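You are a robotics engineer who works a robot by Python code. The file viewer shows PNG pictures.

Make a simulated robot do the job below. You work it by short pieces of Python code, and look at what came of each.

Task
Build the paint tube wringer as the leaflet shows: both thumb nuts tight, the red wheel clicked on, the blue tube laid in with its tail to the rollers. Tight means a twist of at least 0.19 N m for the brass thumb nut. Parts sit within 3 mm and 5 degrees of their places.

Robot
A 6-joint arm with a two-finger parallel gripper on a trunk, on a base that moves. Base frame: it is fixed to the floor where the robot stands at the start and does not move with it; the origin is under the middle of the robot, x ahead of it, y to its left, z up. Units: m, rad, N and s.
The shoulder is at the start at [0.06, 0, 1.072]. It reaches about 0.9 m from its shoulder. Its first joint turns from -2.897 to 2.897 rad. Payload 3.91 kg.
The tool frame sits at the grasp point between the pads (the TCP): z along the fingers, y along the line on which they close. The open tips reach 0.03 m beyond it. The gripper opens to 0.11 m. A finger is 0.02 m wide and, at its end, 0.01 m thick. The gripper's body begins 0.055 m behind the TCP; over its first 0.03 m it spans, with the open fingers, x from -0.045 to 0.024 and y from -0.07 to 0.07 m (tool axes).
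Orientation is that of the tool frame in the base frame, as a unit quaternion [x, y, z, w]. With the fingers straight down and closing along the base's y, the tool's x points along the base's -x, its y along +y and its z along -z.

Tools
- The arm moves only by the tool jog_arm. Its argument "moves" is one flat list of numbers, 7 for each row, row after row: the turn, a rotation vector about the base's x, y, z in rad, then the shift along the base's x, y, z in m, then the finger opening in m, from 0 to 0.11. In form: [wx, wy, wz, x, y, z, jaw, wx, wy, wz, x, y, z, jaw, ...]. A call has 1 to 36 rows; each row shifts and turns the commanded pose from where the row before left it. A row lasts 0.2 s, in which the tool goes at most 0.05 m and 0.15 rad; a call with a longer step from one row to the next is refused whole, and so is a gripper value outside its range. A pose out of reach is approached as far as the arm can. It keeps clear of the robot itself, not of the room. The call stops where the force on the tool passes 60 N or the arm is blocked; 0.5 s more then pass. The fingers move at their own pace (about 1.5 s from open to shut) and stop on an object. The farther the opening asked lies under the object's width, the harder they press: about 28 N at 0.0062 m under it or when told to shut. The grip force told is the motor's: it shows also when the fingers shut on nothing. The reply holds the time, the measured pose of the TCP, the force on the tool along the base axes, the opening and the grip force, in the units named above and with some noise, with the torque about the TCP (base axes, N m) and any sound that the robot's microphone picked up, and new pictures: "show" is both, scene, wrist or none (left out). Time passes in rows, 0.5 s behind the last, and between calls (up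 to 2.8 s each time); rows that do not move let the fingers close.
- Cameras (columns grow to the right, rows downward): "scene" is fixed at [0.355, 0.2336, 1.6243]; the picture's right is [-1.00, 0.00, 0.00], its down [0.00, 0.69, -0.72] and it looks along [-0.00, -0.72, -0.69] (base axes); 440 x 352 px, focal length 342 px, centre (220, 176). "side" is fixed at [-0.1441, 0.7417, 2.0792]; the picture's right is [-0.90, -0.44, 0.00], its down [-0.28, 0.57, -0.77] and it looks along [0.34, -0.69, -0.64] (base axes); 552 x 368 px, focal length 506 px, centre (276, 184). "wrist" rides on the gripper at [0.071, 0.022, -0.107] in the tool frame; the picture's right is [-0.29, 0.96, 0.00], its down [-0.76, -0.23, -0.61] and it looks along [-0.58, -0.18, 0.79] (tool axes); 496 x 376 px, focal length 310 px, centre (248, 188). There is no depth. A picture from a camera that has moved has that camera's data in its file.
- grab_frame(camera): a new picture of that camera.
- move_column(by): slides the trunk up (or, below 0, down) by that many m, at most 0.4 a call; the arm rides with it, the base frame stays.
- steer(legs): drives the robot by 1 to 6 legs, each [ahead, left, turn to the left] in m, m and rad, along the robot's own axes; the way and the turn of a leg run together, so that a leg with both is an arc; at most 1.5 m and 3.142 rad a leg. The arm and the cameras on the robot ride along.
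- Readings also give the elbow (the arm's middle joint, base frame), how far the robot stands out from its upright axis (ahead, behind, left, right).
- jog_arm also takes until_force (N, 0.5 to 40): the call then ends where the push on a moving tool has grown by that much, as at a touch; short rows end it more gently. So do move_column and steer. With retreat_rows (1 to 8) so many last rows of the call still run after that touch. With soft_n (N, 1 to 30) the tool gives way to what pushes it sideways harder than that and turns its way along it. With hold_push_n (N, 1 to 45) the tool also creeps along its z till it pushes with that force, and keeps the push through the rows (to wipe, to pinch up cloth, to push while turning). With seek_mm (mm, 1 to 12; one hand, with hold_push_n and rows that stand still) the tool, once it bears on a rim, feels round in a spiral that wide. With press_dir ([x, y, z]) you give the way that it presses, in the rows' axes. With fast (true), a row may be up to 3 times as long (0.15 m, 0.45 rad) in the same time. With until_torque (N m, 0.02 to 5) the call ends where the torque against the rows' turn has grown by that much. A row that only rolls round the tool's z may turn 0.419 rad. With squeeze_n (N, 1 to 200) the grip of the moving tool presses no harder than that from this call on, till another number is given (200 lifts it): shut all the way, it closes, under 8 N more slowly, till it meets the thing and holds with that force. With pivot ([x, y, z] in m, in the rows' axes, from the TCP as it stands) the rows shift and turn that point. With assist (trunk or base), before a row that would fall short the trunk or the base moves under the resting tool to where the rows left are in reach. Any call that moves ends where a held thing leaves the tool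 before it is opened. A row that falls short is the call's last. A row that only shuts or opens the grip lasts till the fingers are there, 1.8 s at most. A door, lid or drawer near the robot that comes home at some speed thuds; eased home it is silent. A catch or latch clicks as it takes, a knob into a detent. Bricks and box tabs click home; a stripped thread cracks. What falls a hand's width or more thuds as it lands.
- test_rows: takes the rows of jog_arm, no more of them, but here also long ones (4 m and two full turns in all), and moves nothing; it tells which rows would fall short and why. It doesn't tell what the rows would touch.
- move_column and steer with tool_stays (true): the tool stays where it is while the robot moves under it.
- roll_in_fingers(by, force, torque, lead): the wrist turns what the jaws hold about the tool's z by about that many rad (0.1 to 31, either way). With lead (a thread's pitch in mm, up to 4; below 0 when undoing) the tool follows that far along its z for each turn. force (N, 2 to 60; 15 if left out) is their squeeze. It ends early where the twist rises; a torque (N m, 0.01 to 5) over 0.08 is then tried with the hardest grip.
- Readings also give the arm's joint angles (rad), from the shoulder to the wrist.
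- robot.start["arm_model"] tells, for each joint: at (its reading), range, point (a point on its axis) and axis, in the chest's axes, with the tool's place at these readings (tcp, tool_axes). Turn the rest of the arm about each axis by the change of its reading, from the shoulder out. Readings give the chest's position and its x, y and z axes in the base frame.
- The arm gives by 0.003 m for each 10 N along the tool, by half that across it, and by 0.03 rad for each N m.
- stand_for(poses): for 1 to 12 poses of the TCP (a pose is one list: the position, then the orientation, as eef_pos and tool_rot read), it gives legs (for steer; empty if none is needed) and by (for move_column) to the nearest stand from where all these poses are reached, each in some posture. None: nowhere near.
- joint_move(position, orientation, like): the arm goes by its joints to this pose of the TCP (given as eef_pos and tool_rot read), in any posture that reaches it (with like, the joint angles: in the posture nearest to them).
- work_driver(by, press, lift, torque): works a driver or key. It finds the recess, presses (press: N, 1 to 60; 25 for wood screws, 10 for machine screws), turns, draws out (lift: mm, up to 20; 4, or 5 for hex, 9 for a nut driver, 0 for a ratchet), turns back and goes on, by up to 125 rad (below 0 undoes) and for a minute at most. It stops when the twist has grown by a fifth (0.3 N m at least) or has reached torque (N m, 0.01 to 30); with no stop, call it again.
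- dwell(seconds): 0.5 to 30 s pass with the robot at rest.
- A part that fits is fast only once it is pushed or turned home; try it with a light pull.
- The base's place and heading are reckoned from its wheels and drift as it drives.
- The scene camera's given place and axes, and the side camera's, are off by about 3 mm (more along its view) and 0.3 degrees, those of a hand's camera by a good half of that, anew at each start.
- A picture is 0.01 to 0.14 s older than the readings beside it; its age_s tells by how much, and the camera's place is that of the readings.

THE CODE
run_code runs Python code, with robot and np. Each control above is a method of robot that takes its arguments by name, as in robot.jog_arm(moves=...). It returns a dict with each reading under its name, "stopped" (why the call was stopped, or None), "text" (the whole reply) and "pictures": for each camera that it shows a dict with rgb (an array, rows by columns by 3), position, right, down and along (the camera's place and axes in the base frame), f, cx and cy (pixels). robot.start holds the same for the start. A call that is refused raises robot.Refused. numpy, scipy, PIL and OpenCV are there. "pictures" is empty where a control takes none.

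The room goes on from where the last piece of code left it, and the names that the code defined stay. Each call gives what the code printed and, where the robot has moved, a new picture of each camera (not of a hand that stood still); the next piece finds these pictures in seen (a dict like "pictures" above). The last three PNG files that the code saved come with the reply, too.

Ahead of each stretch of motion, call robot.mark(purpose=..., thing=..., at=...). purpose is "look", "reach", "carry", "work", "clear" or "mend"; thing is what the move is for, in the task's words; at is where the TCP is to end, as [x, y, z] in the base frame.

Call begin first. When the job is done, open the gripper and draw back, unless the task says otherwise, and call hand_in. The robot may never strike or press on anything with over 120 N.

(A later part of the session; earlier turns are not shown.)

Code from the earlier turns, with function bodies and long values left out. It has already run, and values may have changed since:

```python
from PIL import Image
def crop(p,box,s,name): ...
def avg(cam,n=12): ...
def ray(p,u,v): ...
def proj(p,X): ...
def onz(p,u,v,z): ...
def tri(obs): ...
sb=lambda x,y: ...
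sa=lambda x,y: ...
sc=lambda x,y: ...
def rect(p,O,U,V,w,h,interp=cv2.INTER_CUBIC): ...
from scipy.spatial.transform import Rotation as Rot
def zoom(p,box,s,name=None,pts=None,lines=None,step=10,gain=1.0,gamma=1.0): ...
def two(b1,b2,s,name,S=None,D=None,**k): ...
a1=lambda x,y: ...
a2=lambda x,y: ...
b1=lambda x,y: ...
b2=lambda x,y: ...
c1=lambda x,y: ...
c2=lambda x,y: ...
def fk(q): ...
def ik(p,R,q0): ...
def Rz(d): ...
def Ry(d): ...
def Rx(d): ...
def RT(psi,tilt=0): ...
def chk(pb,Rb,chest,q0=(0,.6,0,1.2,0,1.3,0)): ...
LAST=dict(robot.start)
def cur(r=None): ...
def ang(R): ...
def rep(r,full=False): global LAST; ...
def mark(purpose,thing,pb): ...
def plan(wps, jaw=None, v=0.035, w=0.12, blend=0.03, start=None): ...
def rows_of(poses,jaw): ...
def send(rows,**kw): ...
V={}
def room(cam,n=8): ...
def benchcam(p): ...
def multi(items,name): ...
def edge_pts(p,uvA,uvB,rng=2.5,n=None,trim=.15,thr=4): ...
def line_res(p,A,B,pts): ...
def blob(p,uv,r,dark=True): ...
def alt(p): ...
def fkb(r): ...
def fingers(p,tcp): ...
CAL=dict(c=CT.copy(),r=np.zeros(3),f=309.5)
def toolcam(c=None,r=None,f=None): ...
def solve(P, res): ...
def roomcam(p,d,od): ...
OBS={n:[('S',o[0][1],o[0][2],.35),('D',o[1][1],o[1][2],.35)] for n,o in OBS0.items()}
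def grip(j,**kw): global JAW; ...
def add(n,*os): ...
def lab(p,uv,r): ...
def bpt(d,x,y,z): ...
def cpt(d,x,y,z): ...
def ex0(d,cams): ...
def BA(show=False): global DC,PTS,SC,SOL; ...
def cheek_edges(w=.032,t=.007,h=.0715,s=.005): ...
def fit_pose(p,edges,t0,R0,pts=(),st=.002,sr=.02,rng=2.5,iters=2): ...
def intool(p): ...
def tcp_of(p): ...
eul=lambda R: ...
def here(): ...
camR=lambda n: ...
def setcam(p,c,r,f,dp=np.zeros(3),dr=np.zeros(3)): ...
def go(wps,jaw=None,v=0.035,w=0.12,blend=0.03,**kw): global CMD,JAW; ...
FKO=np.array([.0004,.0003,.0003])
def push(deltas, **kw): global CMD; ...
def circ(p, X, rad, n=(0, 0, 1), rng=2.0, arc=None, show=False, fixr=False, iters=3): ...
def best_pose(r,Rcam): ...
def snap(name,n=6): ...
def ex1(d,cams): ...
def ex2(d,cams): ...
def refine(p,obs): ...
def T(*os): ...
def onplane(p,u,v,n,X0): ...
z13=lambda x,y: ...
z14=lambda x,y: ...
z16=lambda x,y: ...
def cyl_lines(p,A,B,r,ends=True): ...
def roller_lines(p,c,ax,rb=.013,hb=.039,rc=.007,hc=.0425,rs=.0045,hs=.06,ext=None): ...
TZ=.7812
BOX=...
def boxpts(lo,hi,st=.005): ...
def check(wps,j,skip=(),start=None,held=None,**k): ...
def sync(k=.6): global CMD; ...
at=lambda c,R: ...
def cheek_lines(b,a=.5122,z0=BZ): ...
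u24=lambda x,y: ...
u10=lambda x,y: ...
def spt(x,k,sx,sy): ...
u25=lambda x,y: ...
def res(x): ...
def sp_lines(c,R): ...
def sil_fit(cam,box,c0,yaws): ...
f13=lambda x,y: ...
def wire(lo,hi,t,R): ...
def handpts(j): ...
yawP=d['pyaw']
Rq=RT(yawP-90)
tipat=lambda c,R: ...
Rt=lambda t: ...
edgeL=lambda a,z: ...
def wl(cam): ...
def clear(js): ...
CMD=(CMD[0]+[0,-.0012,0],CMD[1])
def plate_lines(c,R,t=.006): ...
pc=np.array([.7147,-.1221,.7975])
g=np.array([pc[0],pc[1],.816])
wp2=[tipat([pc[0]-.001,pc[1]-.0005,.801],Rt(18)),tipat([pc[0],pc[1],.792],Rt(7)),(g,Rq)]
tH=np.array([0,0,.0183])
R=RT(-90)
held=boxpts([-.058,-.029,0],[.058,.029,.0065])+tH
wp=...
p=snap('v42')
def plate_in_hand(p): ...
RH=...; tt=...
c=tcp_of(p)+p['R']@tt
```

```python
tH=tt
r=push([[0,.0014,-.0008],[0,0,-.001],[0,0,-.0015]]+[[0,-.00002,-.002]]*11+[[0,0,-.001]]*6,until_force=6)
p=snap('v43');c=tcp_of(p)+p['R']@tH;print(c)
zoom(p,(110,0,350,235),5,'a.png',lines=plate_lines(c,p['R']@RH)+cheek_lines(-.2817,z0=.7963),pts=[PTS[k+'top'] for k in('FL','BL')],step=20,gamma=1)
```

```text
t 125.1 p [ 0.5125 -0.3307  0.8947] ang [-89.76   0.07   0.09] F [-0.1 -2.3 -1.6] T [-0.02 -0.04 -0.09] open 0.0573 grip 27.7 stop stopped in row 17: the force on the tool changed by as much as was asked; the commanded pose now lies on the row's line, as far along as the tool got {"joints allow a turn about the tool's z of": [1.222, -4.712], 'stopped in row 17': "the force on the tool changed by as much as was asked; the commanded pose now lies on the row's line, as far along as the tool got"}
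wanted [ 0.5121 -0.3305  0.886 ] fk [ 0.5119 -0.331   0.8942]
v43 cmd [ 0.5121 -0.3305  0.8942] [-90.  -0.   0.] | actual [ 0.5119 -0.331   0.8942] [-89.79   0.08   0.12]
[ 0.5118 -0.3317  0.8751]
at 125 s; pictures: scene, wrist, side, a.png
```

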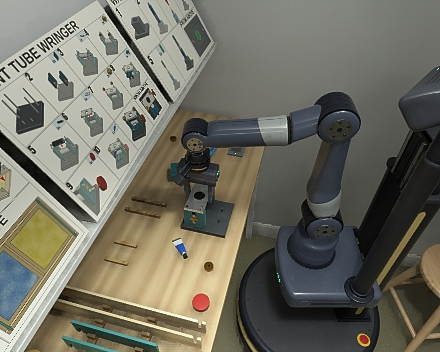

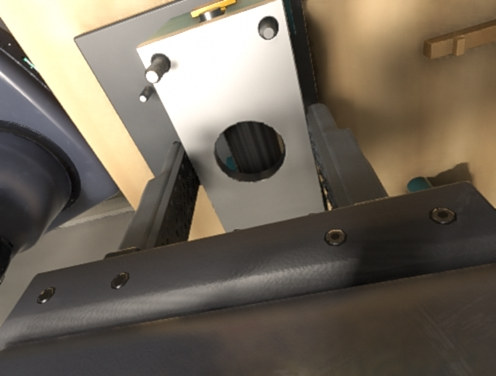

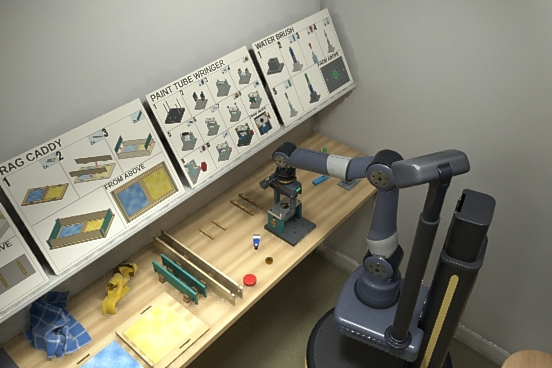

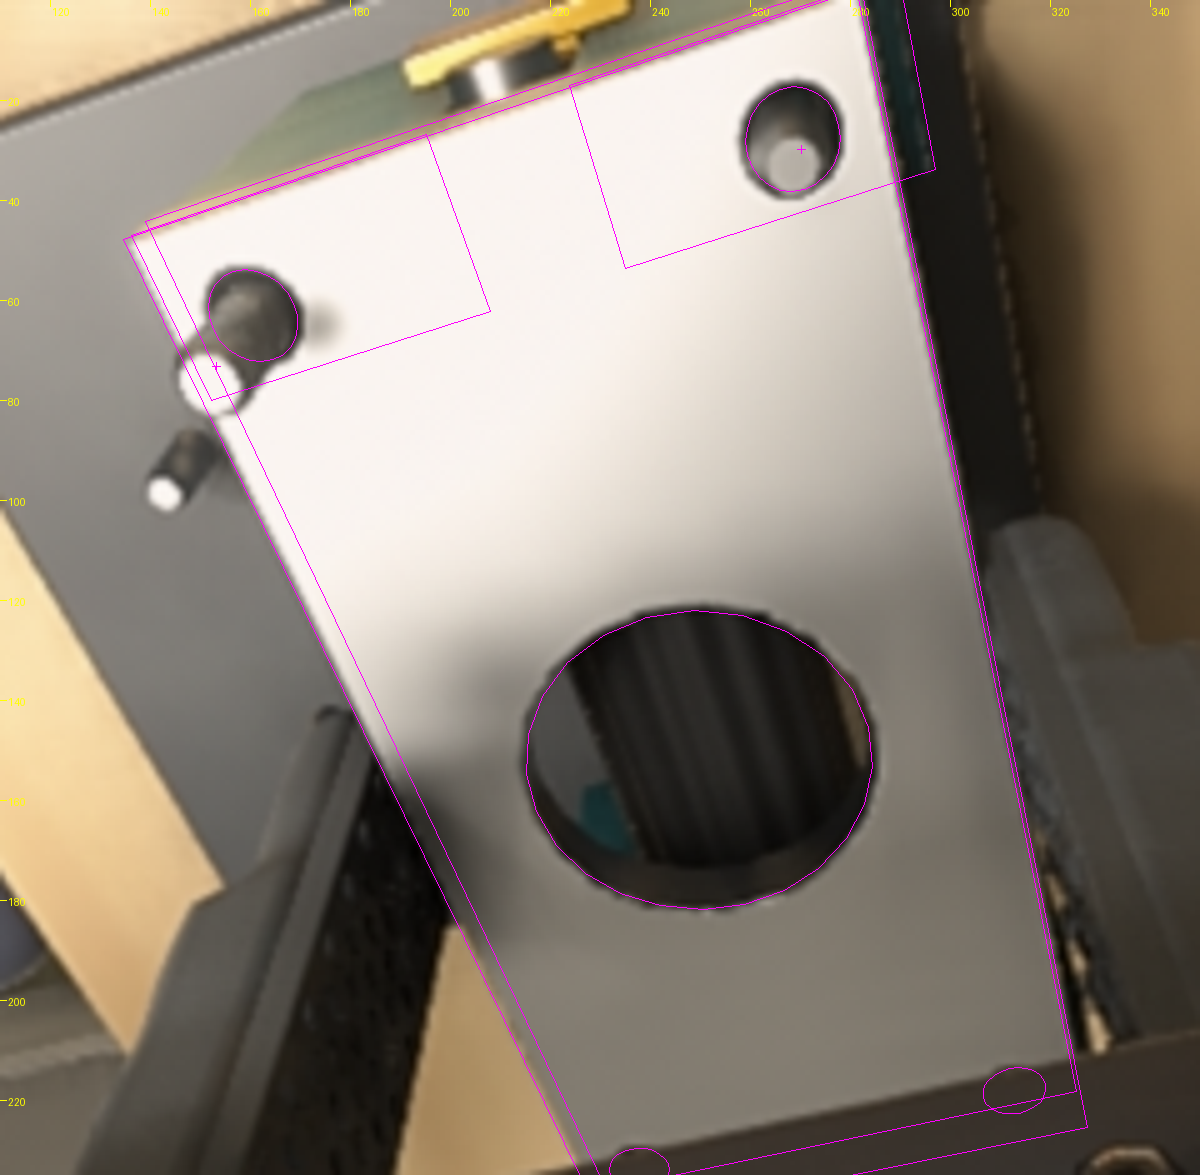

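```python
def roomv(cam,n=8):
    s=room(cam,n);s.update({k:(SC if cam=='scene' else DC)[k] for k in('position','right','down','along')});return s
s=roomv('scene')
for A,B in[((182,229.3),(224,238)),((225,236),(234,205))]:
    print('base edge shift px',edge_pts(s,A,B,n=12).mean(0)-edge_pts(SC,A,B,n=12).mean(0))
# thread pitch from the close picture
q=V['v23'];X=PTS['FLtop'];w=q['position']-X;w[2]=0;w/=np.linalg.norm(w)
Image.fromarray(rect(q,X+w*.003-np.cross([0,0,1],w)*.004+[0,0,.002],np.cross([0,0,1],w)*.008,[0,0,-.018],400,900)).save('b.png')
n1=onz(SC,*b1(621,321)[1:],.795);print(n1,PTS['nut1'],PTS['nut2'])
BOX['plate']=([.483,-.39,.867],[.541,-.273,.8752])
g=np.array([n1[0],n1[1],.8145]);R1=RT(20)
wp=[(CMD[0]+[0,0,.04],CMD[1]),([.47,-.23,.935],RT(-20)),(g+[0,0,.03],R1)]
check(wp+[(g,R1)],.068,blend=.02)
mark('clear','top plate',wp[0][0])
r=grip(.068)
mark('reach','brass thumb nut',g)
poses=plan(wp,blend=.02,start=CMD);rows=rows_of(poses,.068)
for x in rows[3:]:x[6]=.042
r=send(rows);CMD=poses[-1];JAW=.042
p=snap('v44')
zoom(p,(200,70,310,170),9,'a.png',gamma=.8,pts=[n1])
```

```text
base edge shift px [-0.0001  0.0003]
base edge shift px [-0.0001 -0.    ]
[ 0.4352 -0.1577  0.795 ] [ 0.4353 -0.1579  0.7947] [ 0.726  -0.6704  0.7958]
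20 rows; near: {('fing', 'bench'): (0.0033, 20), ('fing', 'plate'): (0.004900000000000001, 0)}
 shelf mm [51, 51, 52, 56, 60, 64, 68, 72, 76, 80, 84, 88, 92, 97, 103, 109, 115, 121, 129, 136, 140] q end [-0.46  0.29  0.    1.62  0.    1.23  0.36]
t 125.6 p [ 0.5117 -0.3301  0.8941] ang [-89.76   0.07   0.09] F [ 0.4 -0.2  0.4] T [ 0.03 -0.01 -0.03] open 0.0683 grip 0.0 stop None {'mean force': [0.02, -0.55, -0.64], "joints allow a turn about the tool's z of": [1.222, -4.712]}
t 129.8 p [ 0.4348 -0.1586  0.8448] ang [19.8  -0.11  0.01] F [-0.3 -0.1 -0.3] T [0.   0.02 0.03] open 0.0426 grip 0.0 stop None {"joints allow a turn about the tool's z of": [2.618, -3.316]}
v44 cmd [ 0.4352 -0.1577  0.8445] [20. -0.  0.] | actual [ 0.4357 -0.1589  0.8438] [19.8  -0.08 -0.04]
at 130 s; pictures: scene, wrist, side, b.png, a.png
```

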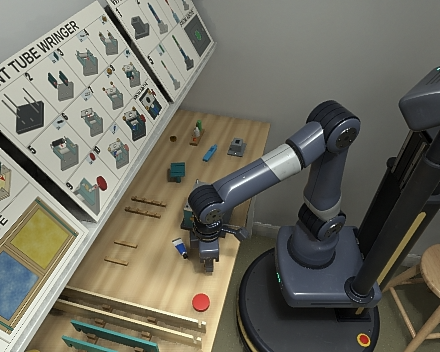

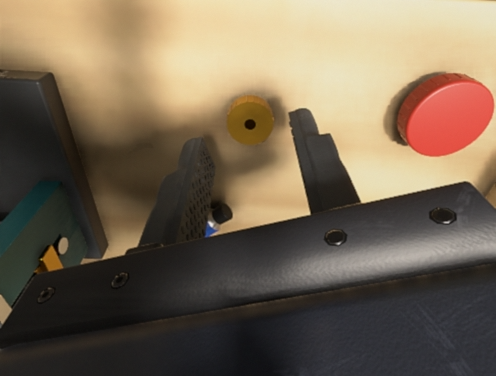

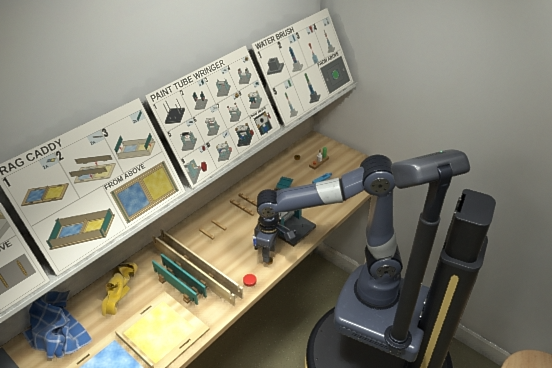

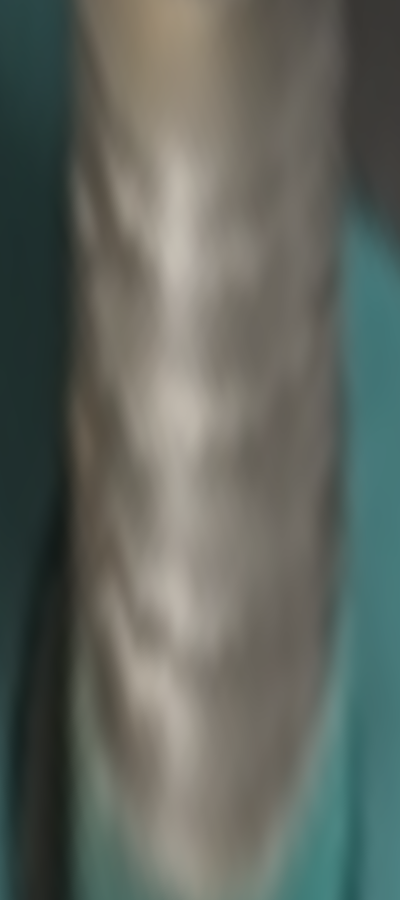

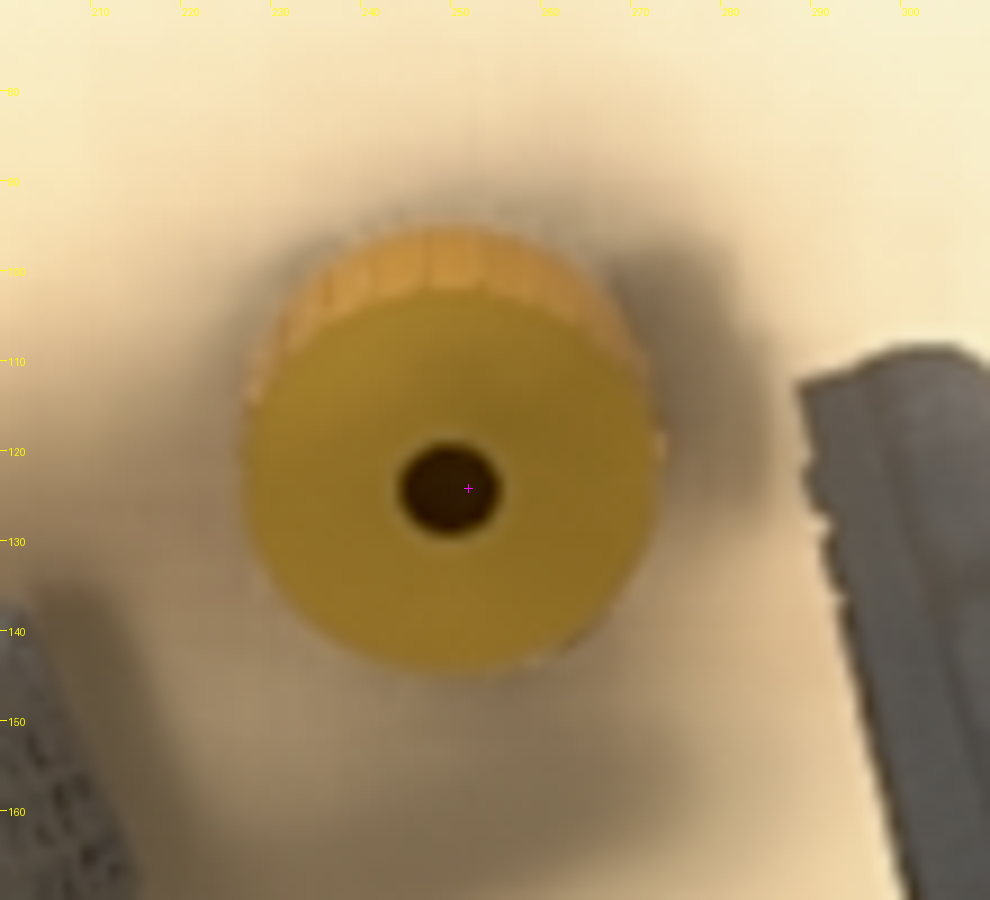

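```python
os_=[(V['v5'],113.2,229.2),(V['v6'],*OBS['nut2'][2][1:3])]
for n in('v7','v13','v14','v16'):
    q=V[n];uv=blob(q,proj(q,PTS['nut2']),3.5);os_.append((q,*uv))
print(tri(os_))
p=V['v44']
for z in(.793,.795,.797):
    a_=circ(p,onz(p,250,124.3,z),.003);b_=circ(p,onz(p,250,124.3,z),.013);print(z,a_[1],a_[2],b_[1],b_[2])
for z in(.797,.80,.803):print('wheel',circ(p,onz(p,452,119,z),.023,rng=3)[1:],onz(SC,*b1(548,646)[1:],z))
multi([(p,(380,55,496,175),7,{}),(V['v14'],(20,228,65,258),14,dict(gamma=.7))],'a.png')
```

```text
(array([ 0.7281, -0.6725,  0.7942]), [array([-0.2 ,  0.25]), array([0.01, 0.05]), array([ 0.45, -0.2 ]), array([ 0.02, -0.32]), array([-0.48,  0.26]), array([ 0.23, -0.04])])
0.793 [ 0.4364 -0.1587  0.793 ] 0.003086493746746274 [ 0.4363 -0.1587  0.793 ] 0.012987195252069907
0.795 [ 0.4354 -0.1588  0.795 ] 0.0030475442227738303 [ 0.4354 -0.1588  0.795 ] 0.01282347057299582
0.797 [ 0.4344 -0.1589  0.797 ] 0.003008594399069543 [ 0.4344 -0.1589  0.797 ] 0.012659644232544927
wheel (array([ 0.4273, -0.0515,  0.797 ]), np.float64(0.02173903483047637)) [ 0.4266 -0.0525  0.797 ]
wheel (array([ 0.426 , -0.0537,  0.8   ]), np.float64(0.02131770677813321)) [ 0.4261 -0.0511  0.8   ]
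wheel (array([ 0.4247, -0.0558,  0.803 ]), np.float64(0.020895654430481365)) [ 0.4256 -0.0498  0.803 ]
at 130 s; pictures: a.png
```

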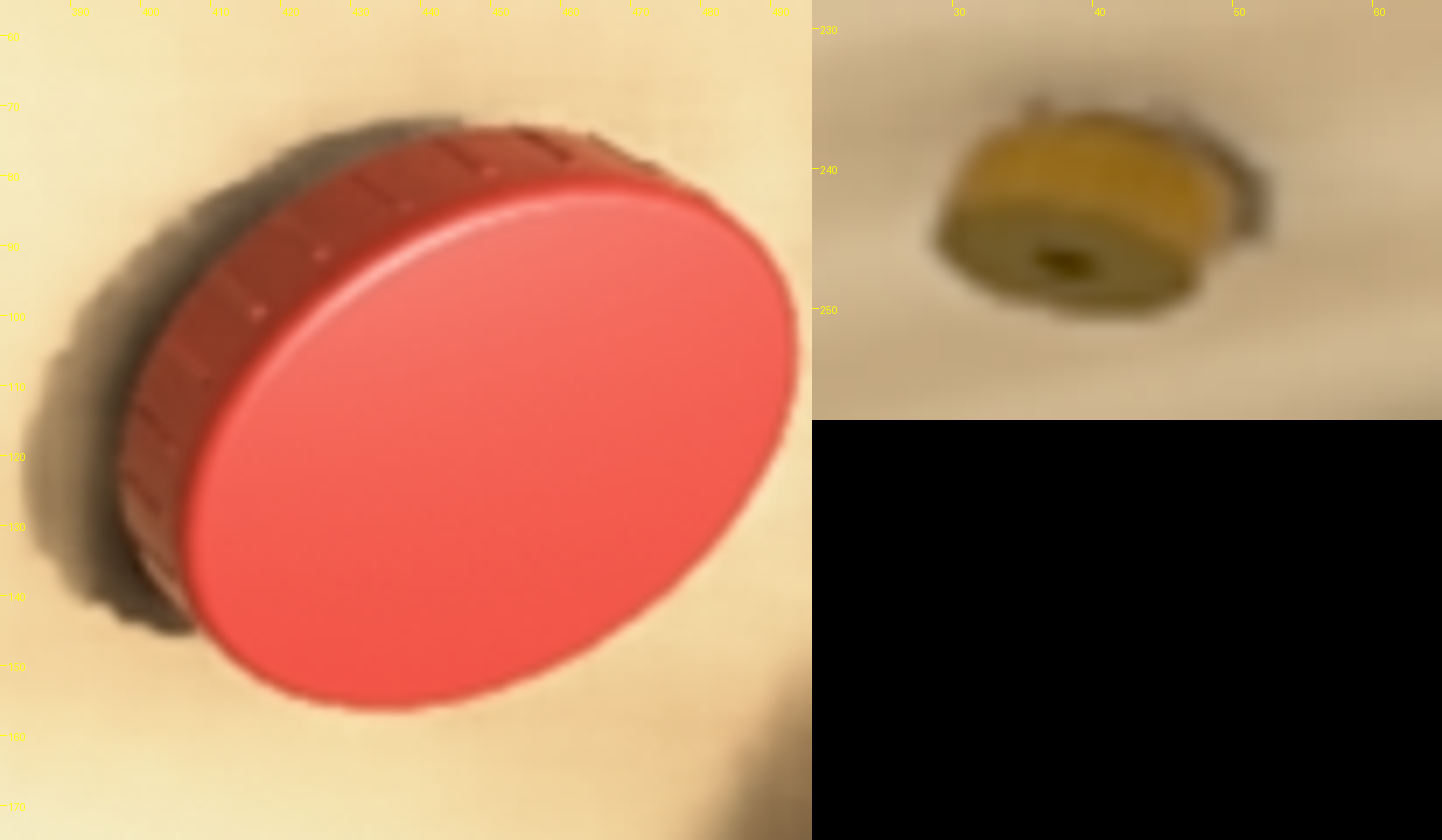

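```python
sync(.5)
n1=np.array([.4359,-.1587,.794]);g=np.array([n1[0],n1[1],.8145])
r=go([(g,R1)],v=.015)
def nut_in_hand(p,z):
    q=intool(p);a_=circ(q,[0,0,z],.003,rng=3.5,iters=4);b_=circ(q,a_[1],.013,rng=2,arc=lambda v:v[1]>6 and abs(v[0])<18 or v[1]<-14)
    print('nut in hand',a_[1],round(a_[2],5),b_[1],round(b_[2],5));return a_[1]
p=snap('v45');x=nut_in_hand(p,p['tcp'][2]-.794)
if abs(x[0])<.0012:
    r=grip(0.0)
    p=snap('v46');x=nut_in_hand(p,p['tcp'][2]-.794)
zoom(intool(p),(200,95,310,195),8,'a.png',gamma=.8,pts=[x])
```

```text
t 131.0 p [ 0.4355 -0.1581  0.8146] ang [20.26 -0.    0.  ] F [ 0.4 -0.1  0.1] T [-0.03 -0.01 -0.02] open 0.0426 grip 0.0 stop None {"joints allow a turn about the tool's z of": [2.618, -3.316]}
v45 cmd [ 0.4359 -0.1587  0.8145] [20. -0.  0.] | actual [ 0.4355 -0.1591  0.8144] [20.24 -0.09 -0.06]
nut in hand [-0.0001  0.0001  0.0204] 0.00306 [-0.0002  0.0001  0.0204] 0.01297
t 131.8 p [ 0.4351 -0.1581  0.8149] ang [20.26 -0.01 -0.11] F [-0.4  0.5  1.7] T [ 0.06  0.01 -0.01] open 0.0247 grip 28.0 stop None {'mean force': [-0.04, -0.32, 0.26], "joints allow a turn about the tool's z of": [2.618, -3.316]}
v46 cmd [ 0.4359 -0.1587  0.8145] [20. -0.  0.] | actual [ 0.4348 -0.1587  0.8145] [20.29 -0.13 -0.12]
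nut in hand [0.0002 0.0001 0.0205] 0.00309 [0.     0.0002 0.0205] 0.01292
at 132 s; pictures: scene, wrist, side, a.png
```

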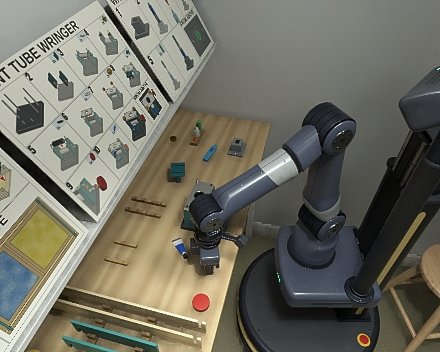

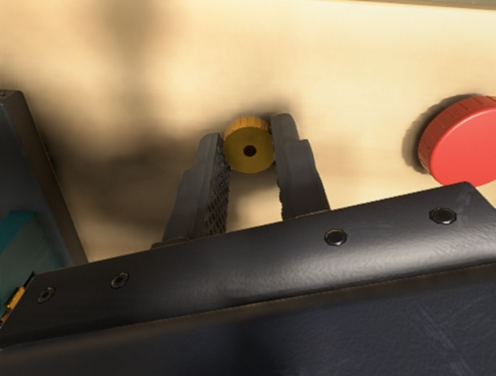

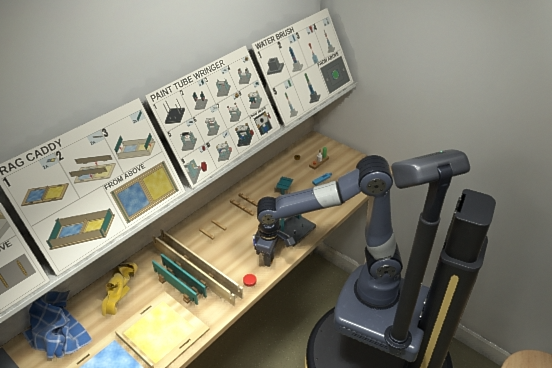

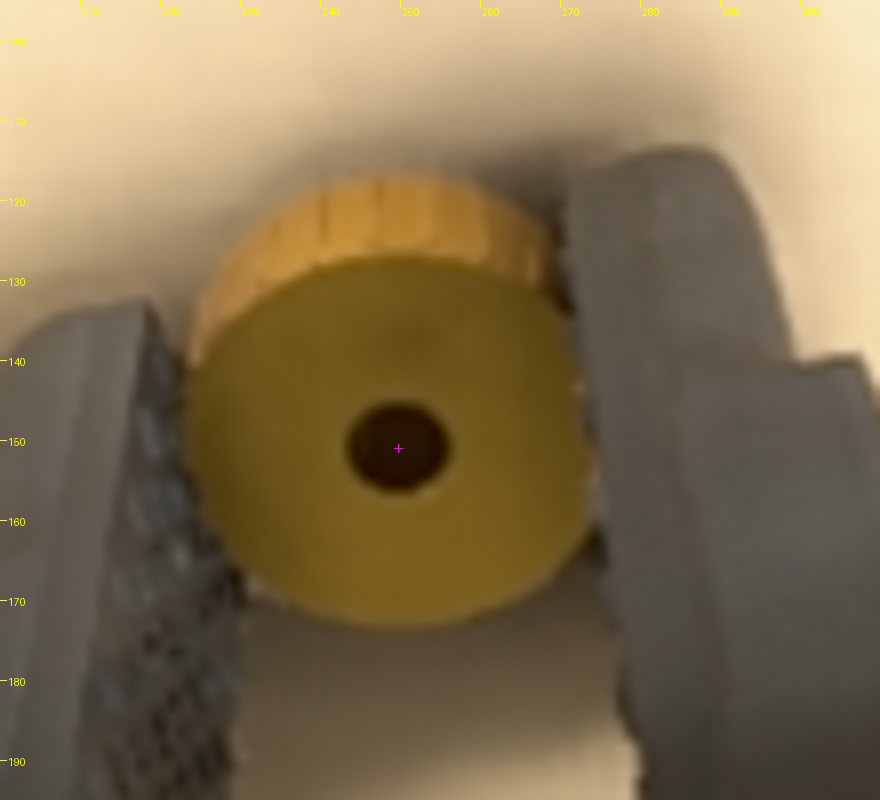

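```python
tH=np.array([0,0,.0333]);FL=np.array([.4902,-.2818,.8882]);R=RT(150)
mark('carry','brass thumb nut',at(FL,R)[0])
wp=[(g+[0,0,.04],RT(35)),at([.48,-.245,.905],RT(130)),at(FL+[0,0,.012],R),at(FL+[0,0,.004],R)]
check(wp,.025,blend=.015,w=.14,held=boxpts([-.012,-.012,-.012],[.012,.012,0])+tH)
r=go(wp,blend=.015,w=.14)
p=snap('v47');print(tcp_of(p)+p['R']@tH);nut_in_hand(p,.0205)
zoom(p,(100,0,380,220),5,'a.png',lines=plate_lines(np.array([.5121,-.3317,.8748]),np.eye(3),.008),pts=[PTS[k+'top'] for k in('FL','BL','FR')],step=20)
```

```text
19 rows; near: {('fing', 'bench'): (0.0033, 0), ('fing', 'stFL'): (0.0104, 19), ('held', 'bench'): (0.0, 0), ('held', 'stFL'): (0.003, 19)}
 shelf mm [139, 137, 132, 128, 124, 120, 116, 113, 109, 106, 102, 99, 95, 92, 88, 85, 81, 77, 74, 74] q end [-0.1   0.17  0.    1.42  0.    1.55 -2.27]
t 136.1 p [ 0.4888 -0.2816  0.9258] ang [150.14   0.17   0.19] F [ 0.1  0.7 -0.8] T [ 0.02 -0.    0.  ] open 0.0247 grip 27.7 stop None {"joints allow a turn about the tool's z of": [5.236, -0.698]}
v47 cmd [ 0.4902 -0.2818  0.9255] [150.  -0.   0.] | actual [ 0.4893 -0.2817  0.9252] [150.1    0.04   0.21]
[ 0.4892 -0.2818  0.8919]
nut in hand [0.0001 0.0001 0.0205] 0.00297 [0.0002 0.0001 0.0205] 0.01302
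at 136 s; pictures: scene, wrist, side, a.png
```

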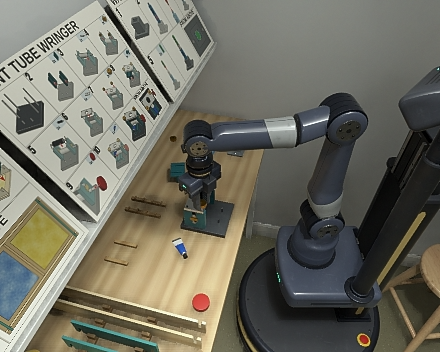

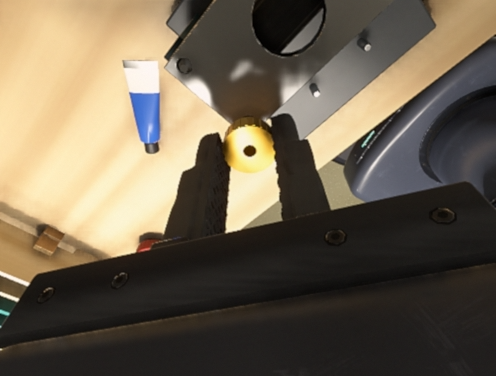

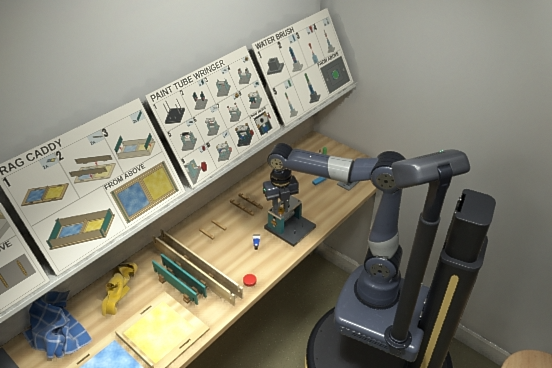

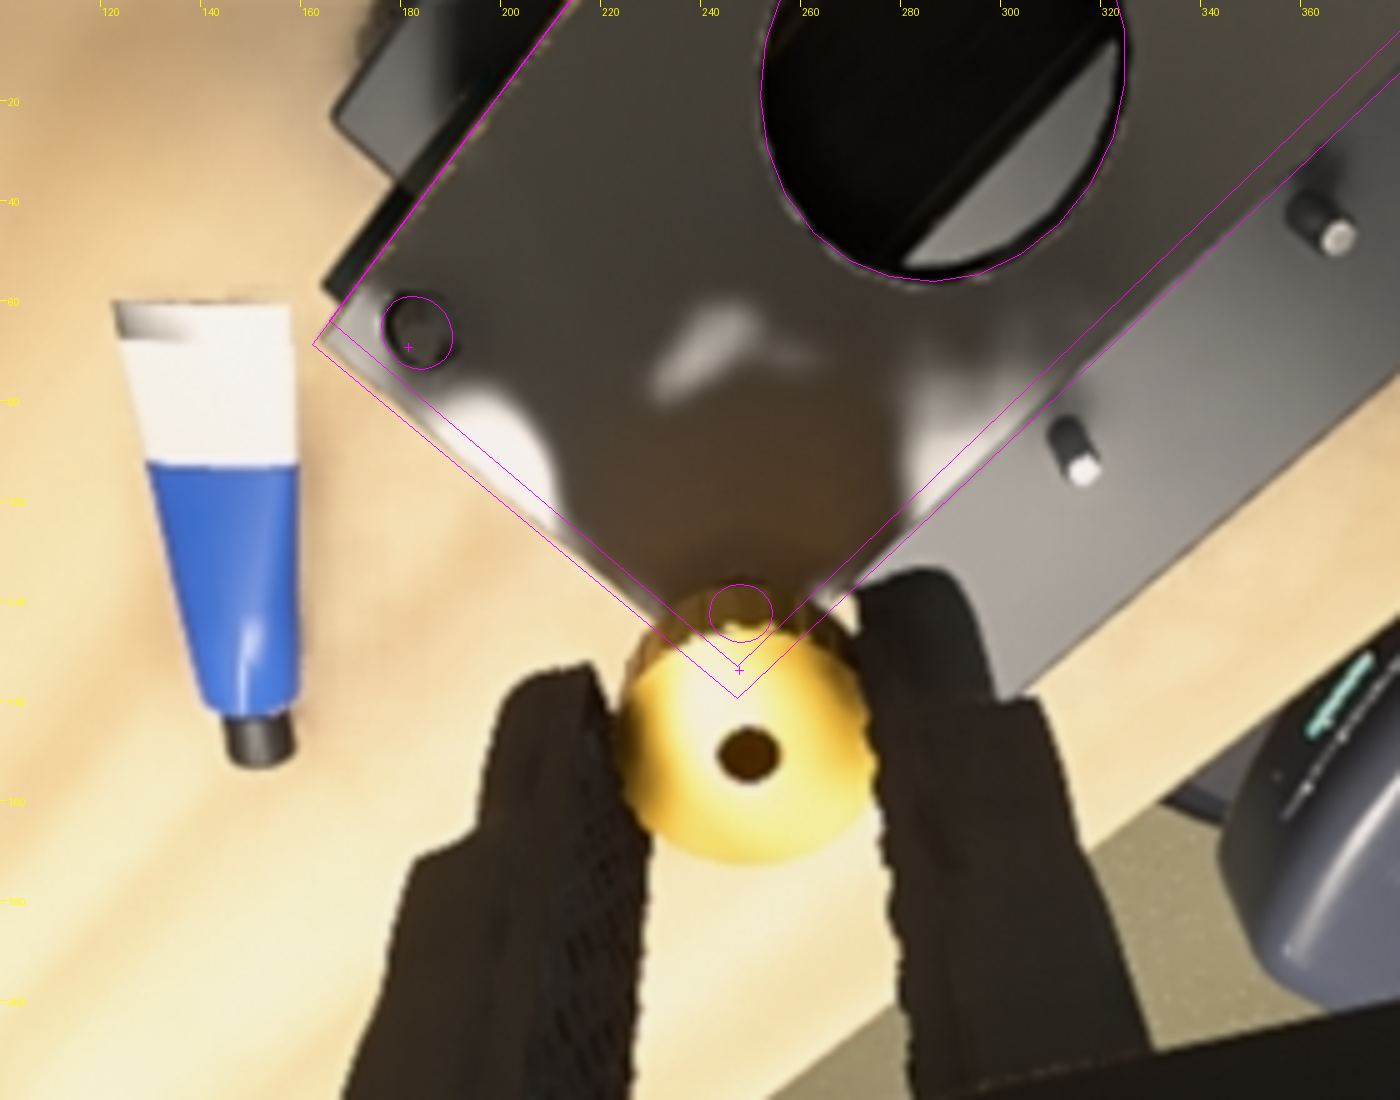

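```python
pinL=tri([(V['v47'],316.7,93.8),(V['v43'],143,98.7),(V['v21'],94,124)])[0];pinR=tri([(V['v47'],367.6,47.3),(V['v17'],49.6,32.5),(V['v21'],132.7,183)])[0];print(pinL,pinR)
PO={}
for n in['v17','v21','v22','v23','v27','v28','v29','v37','v38','v43','v47']:
    q=V[n]
    for k,X,rr in[('L',pinL,.0021),('R',pinR,.0021),('FL',PTS['FLtop'],.002),('BL',PTS['BLtop'],.0018)]:
        uv=proj(q,X)
        if not(5<uv[0]<490 and 6<uv[1]<236) or (n,k) in[('v43','R'),('v47','FL'),('v47','BL'),('v17','BL'),('v29','BL'),('v27','BL'),('v28','BL')]:continue
        c_=circ(q,X,rr,rng=3.5 if k in('FL','BL') else 2,iters=4);PO.setdefault(k,[]).append((n,c_[0]));print(n,k,np.round(c_[0]-uv,1),round(c_[2]*1e3,2),end=' | ')
    print()
vs=sorted({n for l in PO.values() for n,_ in l})
def res(x):
    cams={v:setcam(V[v],x['c'],x['r'],CAL['f'],x[v][:3],x[v][3:]) for v in vs}
    return [(proj(cams[n],x[k])-uv)/.4 for k,l in PO.items() for n,uv in l]
x,sd=solve(dict(L=(pinL,.1),R=(pinR,.1),FL=(PTS['FLtop'],.0003),BL=(PTS['BLtop'],.0003),c=(CAL['c'],[.0004,.0002,.0008]),r=(CAL['r'],.001),**{v:(np.zeros(6),[.0005]*3+[.001]*3) for v in vs}),res)
for k in x:print(k,x[k],sd[k] if k in('L','R','FL','v47') else '')
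PINL,PINR=x['L'],x['R']
c_=setcam(V['v47'],x['c'],x['r'],CAL['f'],x['v47'][:3],x['v47'][3:]);print('nut bottom',c_['position']+c_['R']@(tH-x['c']))
```

```text
[ 0.4475 -0.3101  0.8095] [ 0.4479 -0.3542  0.81  ]
v17 R [0.5 0.6] 1.84 | v17 FL [0.3 0.8] 2.05 | 
v21 L [ 0.6 -0.4] 1.88 | v21 R [-0.1  0.1] 1.78 | v21 FL [0.3 0.3] 2.06 | v21 BL [0.7 0.5] 1.85 | 
v22 L [0.7 0.1] 1.85 | v22 R [-0.2  0.3] 1.76 | v22 FL [0.2 1.5] 2.06 | v22 BL [1.9 3. ] 2.75 | 
v23 L [ 0.2 -0.4] 1.85 | v23 R [-0.6 -0.1] 1.9 | v23 FL [-0.7  0.4] 2.04 | v23 BL [-2.   0.6] 1.74 | 
v27 R [ 0.8 -0.2] 1.79 | v27 FL [ 0.4 -0.6] 1.94 | 
v28 R [ 1.  -0.1] 1.81 | v28 FL [-0.4 -2.2] 2.51 | 
v29 L [0.7 1.2] 1.83 | v29 R [ 0.3 -0.1] 1.82 | v29 FL [-0.8 -0.4] 2.05 | 
v37 L [-0.7 -0.9] 1.86 | v37 R [-1.1 -0.3] 1.7 | v37 FL [-1.  -0.8] 2.08 | v37 BL [-0.2 -0.9] 1.88 | 
v38 L [-1.4 -1. ] 1.86 | v38 R [-1.8 -0.3] 1.82 | v38 FL [-2.4 -1.2] 2.06 | v38 BL [ 0.8 -1.1] 2.45 | 
v43 L [-0.6  1.5] 1.92 | v43 FL [-1.3  3.5] 2.12 | v43 BL [-1.7  4.4] 2.09 | 
v47 L [ 0.5 -0.1] 2.02 | v47 R [0.4 0.2] 1.95 | 
rms 0.62 n 152
L [ 0.4478 -0.3096  0.8105] [0.0003 0.0003 0.0008]
R [ 0.4478 -0.3535  0.8109] [0.0003 0.0004 0.0007]
FL [ 0.49   -0.2817  0.8883] [0.0002 0.0002 0.0003]
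BL [ 0.5342 -0.2819  0.8794] 
c [ 0.0731  0.0216 -0.1076] 
r [-0.0017 -0.0028 -0.0018] 
v17 [-0.0001 -0.0001 -0.0004  0.0001 -0.0001  0.0001] 
v21 [-0.0002  0.0001 -0.0001  0.0002 -0.0001 -0.0001] 
v22 [-0.0001  0.0005 -0.0003 -0.0003  0.0003  0.0008] 
v23 [-0.      0.0001  0.0005  0.0001 -0.0007 -0.0004] 
v27 [-0.     -0.0002  0.0001  0.0001  0.0001 -0.0001] 
v28 [ 0.0002 -0.      0.0008  0.      0.0005 -0.0004] 
v29 [-0.0001  0.0002  0.0001 -0.0001  0.0001  0.0001] 
v37 [ 0.     -0.0005 -0.0002  0.     -0.0004 -0.0001] 
v38 [ 0.0003 -0.0008 -0.0007 -0.0003  0.0002  0.0004] 
v43 [ 0.0008  0.001   0.0001  0.0001  0.0001 -0.0001] 
v47 [-0.      0.0007  0.0001  0.0002  0.     -0.0002] [0.0004 0.0004 0.0005 0.001  0.001  0.001 ]
nut bottom [ 0.4892 -0.2811  0.892 ]
at 136 s; pictures: none, as the robot has not moved
```

```python
r=push([[.0006,-.0004,-.001]]+[[0,0,-.001]]*9,until_force=4)
p=snap('v48');print(tcp_of(p)+p['R']@tH);nut_in_hand(p,.0205)
for X in(PINL,PINR):print(circ(p,X,.002)[0]-proj(p,X))
```

```text
t 138.4 p [ 0.4909 -0.2816  0.9158] ang [150.14   0.28   0.24] F [-1.3 -0.9 -0.8] T [ 0.02  0.05 -0.01] open 0.0247 grip 27.5 stop None {"joints allow a turn about the tool's z of": [5.236, -0.698]}
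wanted [ 0.4908 -0.2822  0.9155] fk [ 0.4906 -0.282   0.9156]
v48 cmd [ 0.4908 -0.2822  0.9155] [150.  -0.   0.] | actual [ 0.4906 -0.282   0.9156] [150.09   0.15   0.23]
[ 0.4904 -0.2821  0.8823]
nut in hand [-0.      0.0001  0.0205] 0.00297 [0.     0.0001 0.0205] 0.01298
[-0.0026  0.0639]
[ 0.0459 -0.1657]
at 138 s; pictures: scene, wrist, side
```

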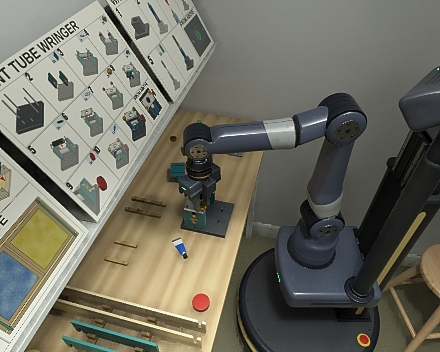

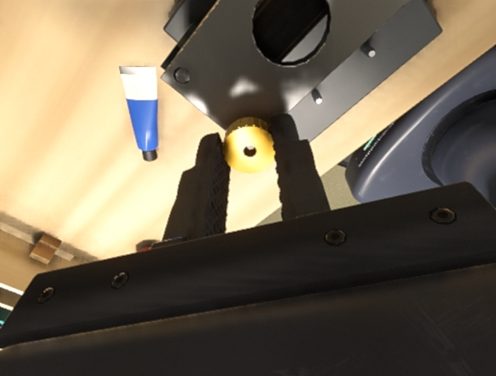

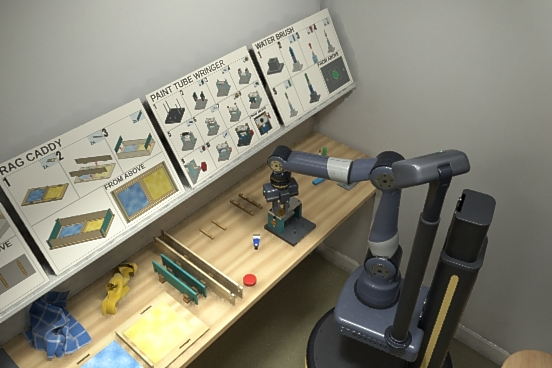

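```python
r=push([[-.0003,.0001,-.001]]+[[0,0,-.001]]*8,until_force=4)
p=snap('v49');print(tcp_of(p)+p['R']@tH);nut_in_hand(p,.0205)
zoom(p,(200,85,310,185),8,'a.png',gamma=.6)
```

```text
t 139.6 p [ 0.4906 -0.2819  0.9158] ang [150.14   0.13   0.3 ] F [-1.5 -1.5  1.1] T [-0.02  0.05  0.02] open 0.0247 grip 27.5 stop stopped in row 4: the force on the tool changed by as much as was asked; the commanded pose now lies on the row's line, as far along as the tool got {"joints allow a turn about the tool's z of": [5.236, -0.698], 'stopped in row 4': "the force on the tool changed by as much as was asked; the commanded pose now lies on the row's line, as far along as the tool got"}
wanted [ 0.4905 -0.2821  0.9065] fk [ 0.4895 -0.2822  0.915 ]
v49 cmd [ 0.4906 -0.2821  0.9147] [150.  -0.   0.] | actual [ 0.4895 -0.2822  0.915 ] [150.11   0.12   0.29]
[ 0.4894 -0.2823  0.8817]
nut in hand [0.0001 0.0002 0.0205] 0.003 [0.0001 0.0002 0.0205] 0.01295
at 140 s; pictures: scene, wrist, side, a.png
```

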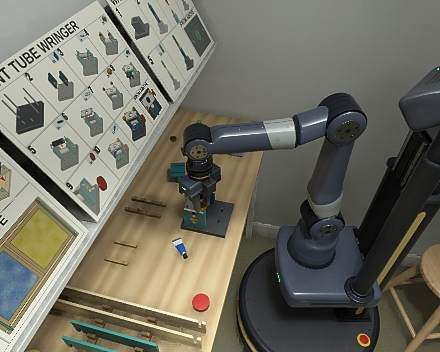

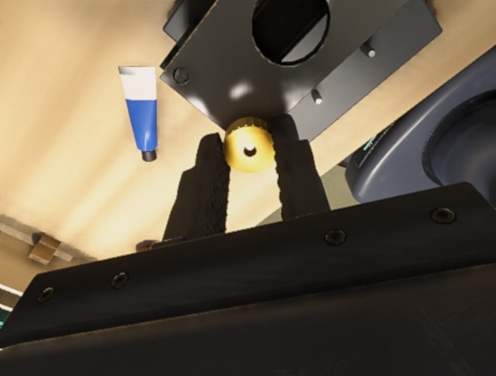

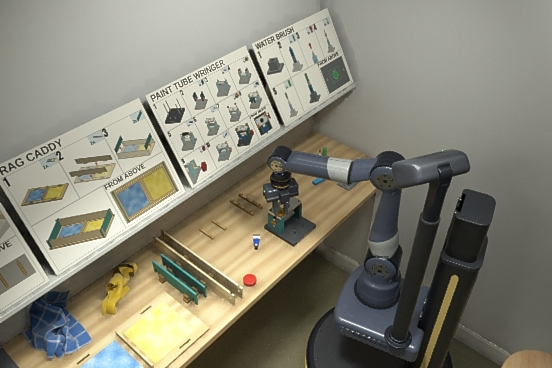

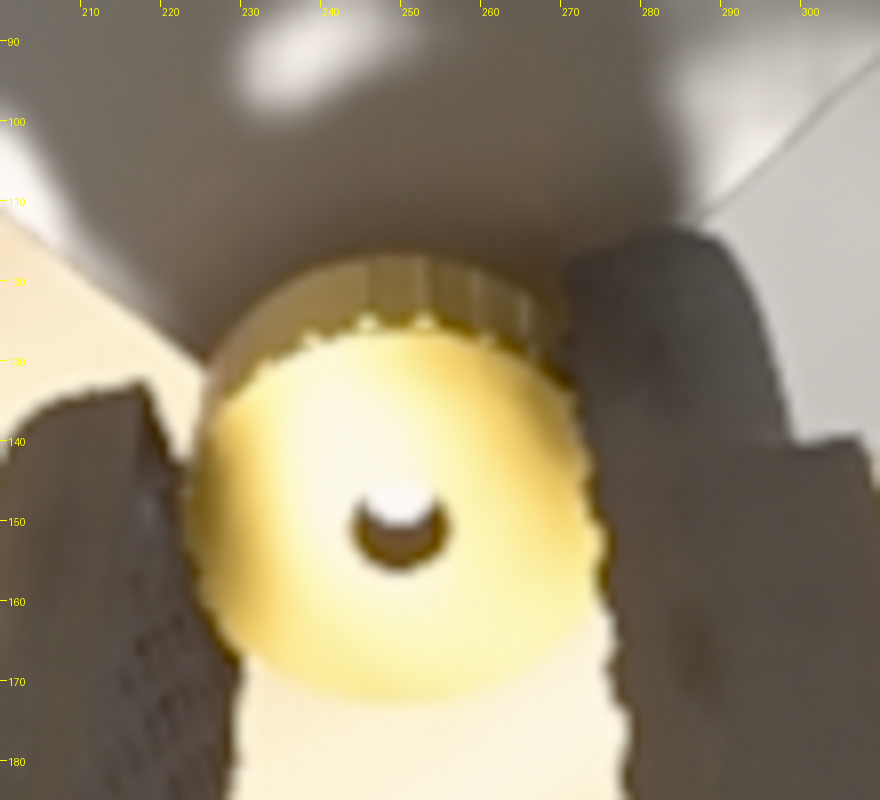

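```python
mark('work','brass thumb nut',[.4902,-.2818,.908])
r=rep(robot.roll_in_fingers(by=31,force=15,torque=0.27,lead=1.0),True)
CMD=(fkb(LAST)[0]-FKO,fkb(LAST)[1])
p=snap('v50')
zoom(p,(180,70,330,200),7,'a.png',gamma=.7,pts=[FL])
```

```text
t 202.6 p [ 0.4902 -0.2818  0.9091] ang [-25.94  -0.38  -0.63] F [-0.9  0.3  0.2] T [0.01 0.02 0.02] open 0.0393 grip 0.1 stop the twist at the wrist rose to the torque asked for {'mean force': [-0.46, -0.75, 0.57], 'fingers rolled': 26.093, 'strokes': 11}
clock: 202.6
eef_pos: [0.4054, -0.3941, 0.9091]
tool_rot: [0.344, 0.939, -0.004, -0.005]
force: [-0.8, 0.5, 0.2]
mean force: [-0.46, -0.75, 0.57]
torque: [0.02, 0.02, 0.02]
opening: 0.0393
grip_force: 0.1
joint angles: [-0.098, 0.185, 0.0, 1.447, -0.002, 1.524, 0.803]
elbow: [0.0772, -0.4266, 1.1657]
trunk travel left (down, up): [-0.242, 0.348]
robot x, y, heading: [-0.0178, -0.4314, 0.002]
stands out: [0.483, 0.296, 0.296, 0.296]
chest position: [-0.0208, -0.4306, 0.802]
chest axes: [[1.0, 0.0017, -0.0004], [-0.0017, 1.0, -0.0005], [0.0004, 0.0005, 1.0]]
fingers rolled: 26.093
strokes: 11
stopped: the twist at the wrist rose to the torque asked for
v50 cmd [ 0.4901 -0.2816  0.9093] [-25.99  -0.49  -0.74] | actual [ 0.4901 -0.2816  0.9093] [-25.96  -0.49  -0.68]
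at 203 s; pictures: scene, wrist, side, a.png
```

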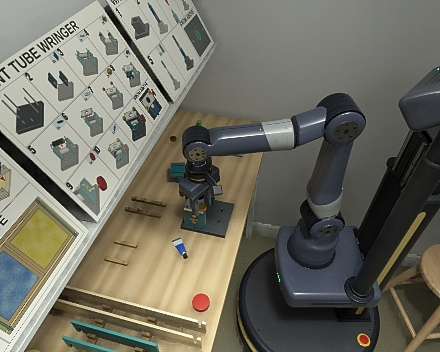

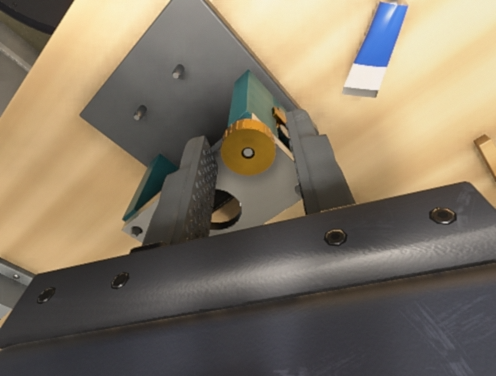

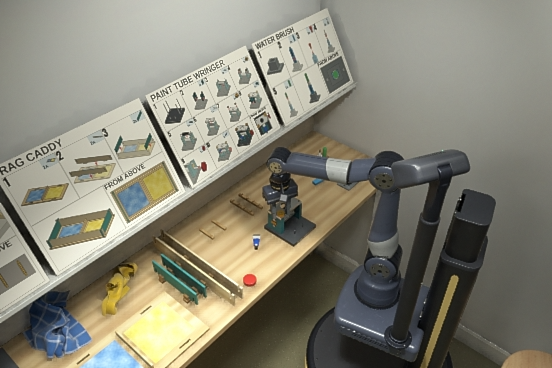

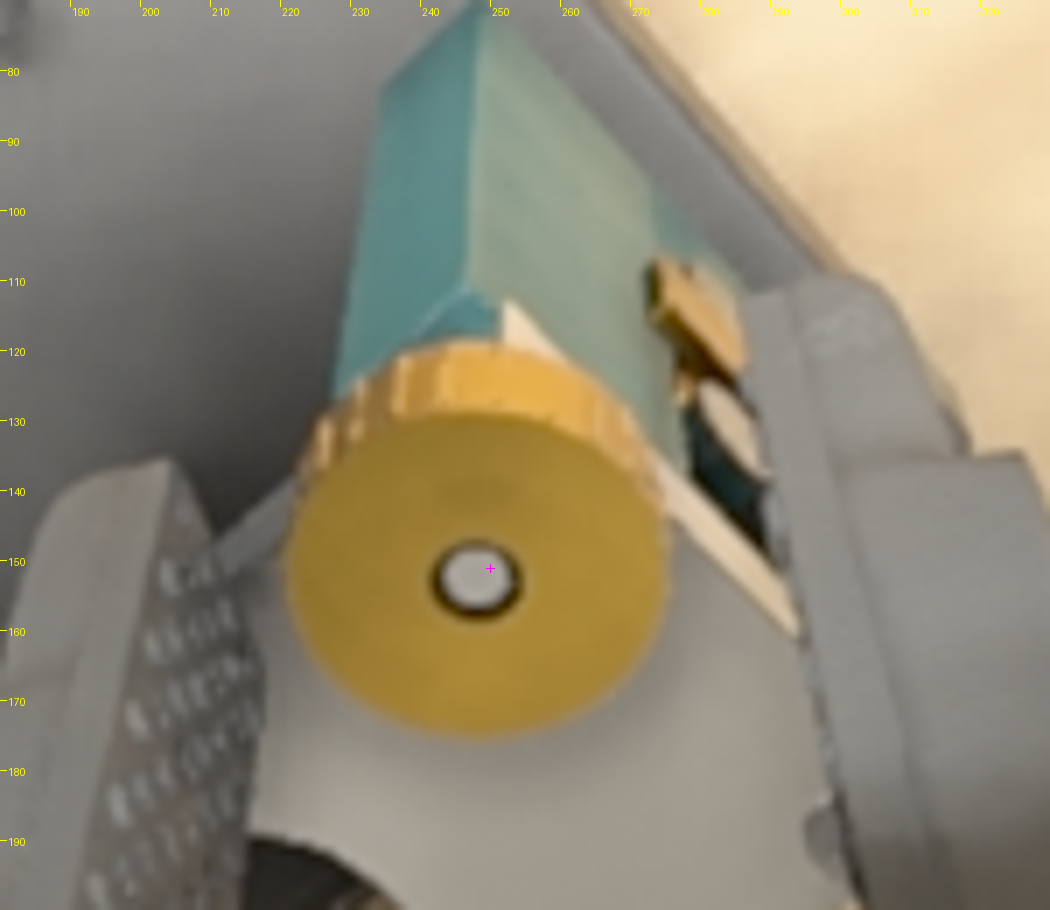

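```python
CMD=(CMD[0],RT(-26,-.25)@Rx(.3))
print(ang(CMD[1]))
BOX['nut1']=([.477,-.295,.875],[.503,-.269,.889]);BOX['handle']=([.53,-.69,TZ],[.585,-.57,.797]);BOX['brushstand']=([.625,-.768,TZ],[.655,-.662,.795]);BOX['brush']=([.63,-.76,TZ],[.65,-.70,.845])
n2=np.array([.728,-.6725,.794]);g=np.array([n2[0],n2[1],.8145]);R2=RT(-38);h=-R2[:,0]
wp=[(CMD[0]+[0,0,.03],RT(-26)),([.52,-.46,.935],RT(-35,22)),tipat([.60,-.585,.835],RT(-38,34)),tipat([*(n2-h*.06)[:2],.805],RT(-38,27)),tipat([*(n2-h*.02)[:2],.790],RT(-38,5))]
check(wp+[(g,R2)],.04,blend=.02,v=.03)
```

```text
[-26.    -0.25  -0.3 ]
22 rows; near: {('fing', 'bench'): (0.0033, 22), ('fing', 'chL'): (0.0147, 0), ('fing', 'brushstand'): (0.009300000000000001, 18), ('fing', 'plate'): (0.004200000000000001, 0), ('fing', 'nut1'): (0.0026, 0)}
 shelf mm [72, 73, 74, 77, 80, 82, 84, 86, 87, 84, 81, 80, 79, 79, 68, 49, 35, 30, 18, 11, 13, 25, 27] q end [0.68 1.07 0.   0.37 0.   1.7  0.24]
at 203 s; pictures: none, as the robot has not moved
```

```python
wp=[(CMD[0]+[0,0,.03],RT(-26)),([.52,-.46,.935],RT(-35,22)),tipat([.605,-.58,.835],RT(-40,34)),tipat([.688,-.628,.802],RT(-40,27)),tipat([*(n2-h*.018)[:2],.789],RT(-38,4))]
check(wp+[(g,R2)],.04,blend=.02,v=.03)
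mark('reach','brass thumb nut',g)
r=go(wp,jaw=.04,blend=.02,v=.03)
p=snap('v51')
a_=circ(p,n2,.003,rng=4,iters=5,show=True);b_=circ(p,a_[1],.013,show=True,arc=lambda v:v[1]>4)
zoom(p,(190,100,320,220),7,'a.png',gamma=.7,pts=[n2,a_[1]])
```

```text
22 rows; near: {('fing', 'bench'): (0.0033, 22), ('fing', 'chL'): (0.0147, 0), ('fing', 'plate'): (0.004200000000000001, 0), ('fing', 'nut1'): (0.0026, 0)}
 shelf mm [72, 73, 74, 77, 80, 82, 84, 86, 87, 83, 79, 76, 74, 72, 60, 42, 33, 29, 18, 12, 14, 25, 27] q end [0.68 1.07 0.   0.37 0.   1.7  0.24]
t 207.4 p [ 0.7131 -0.6616  0.8206] ang [-38.05   3.53  -0.43] F [-0.1  0.6 -0.2] T [ 0.01 -0.01  0.03] open 0.0393 grip 0.1 stop None {"joints allow a turn about the tool's z of": [2.618, -3.142]}
v51 cmd [ 0.7122 -0.6601  0.8189] [-38.   4.  -0.] | actual [ 0.7132 -0.6608  0.8187] [-38.08   3.51  -0.43]
circ [258.2829 170.626 ] [ 0.7265 -0.6714  0.794 ] 3.04 36 0.02
circ [258.3398 170.5334] [ 0.7265 -0.6714  0.794 ] 12.99 16 0.03
at 207 s; pictures: scene, wrist, side, a.png
```

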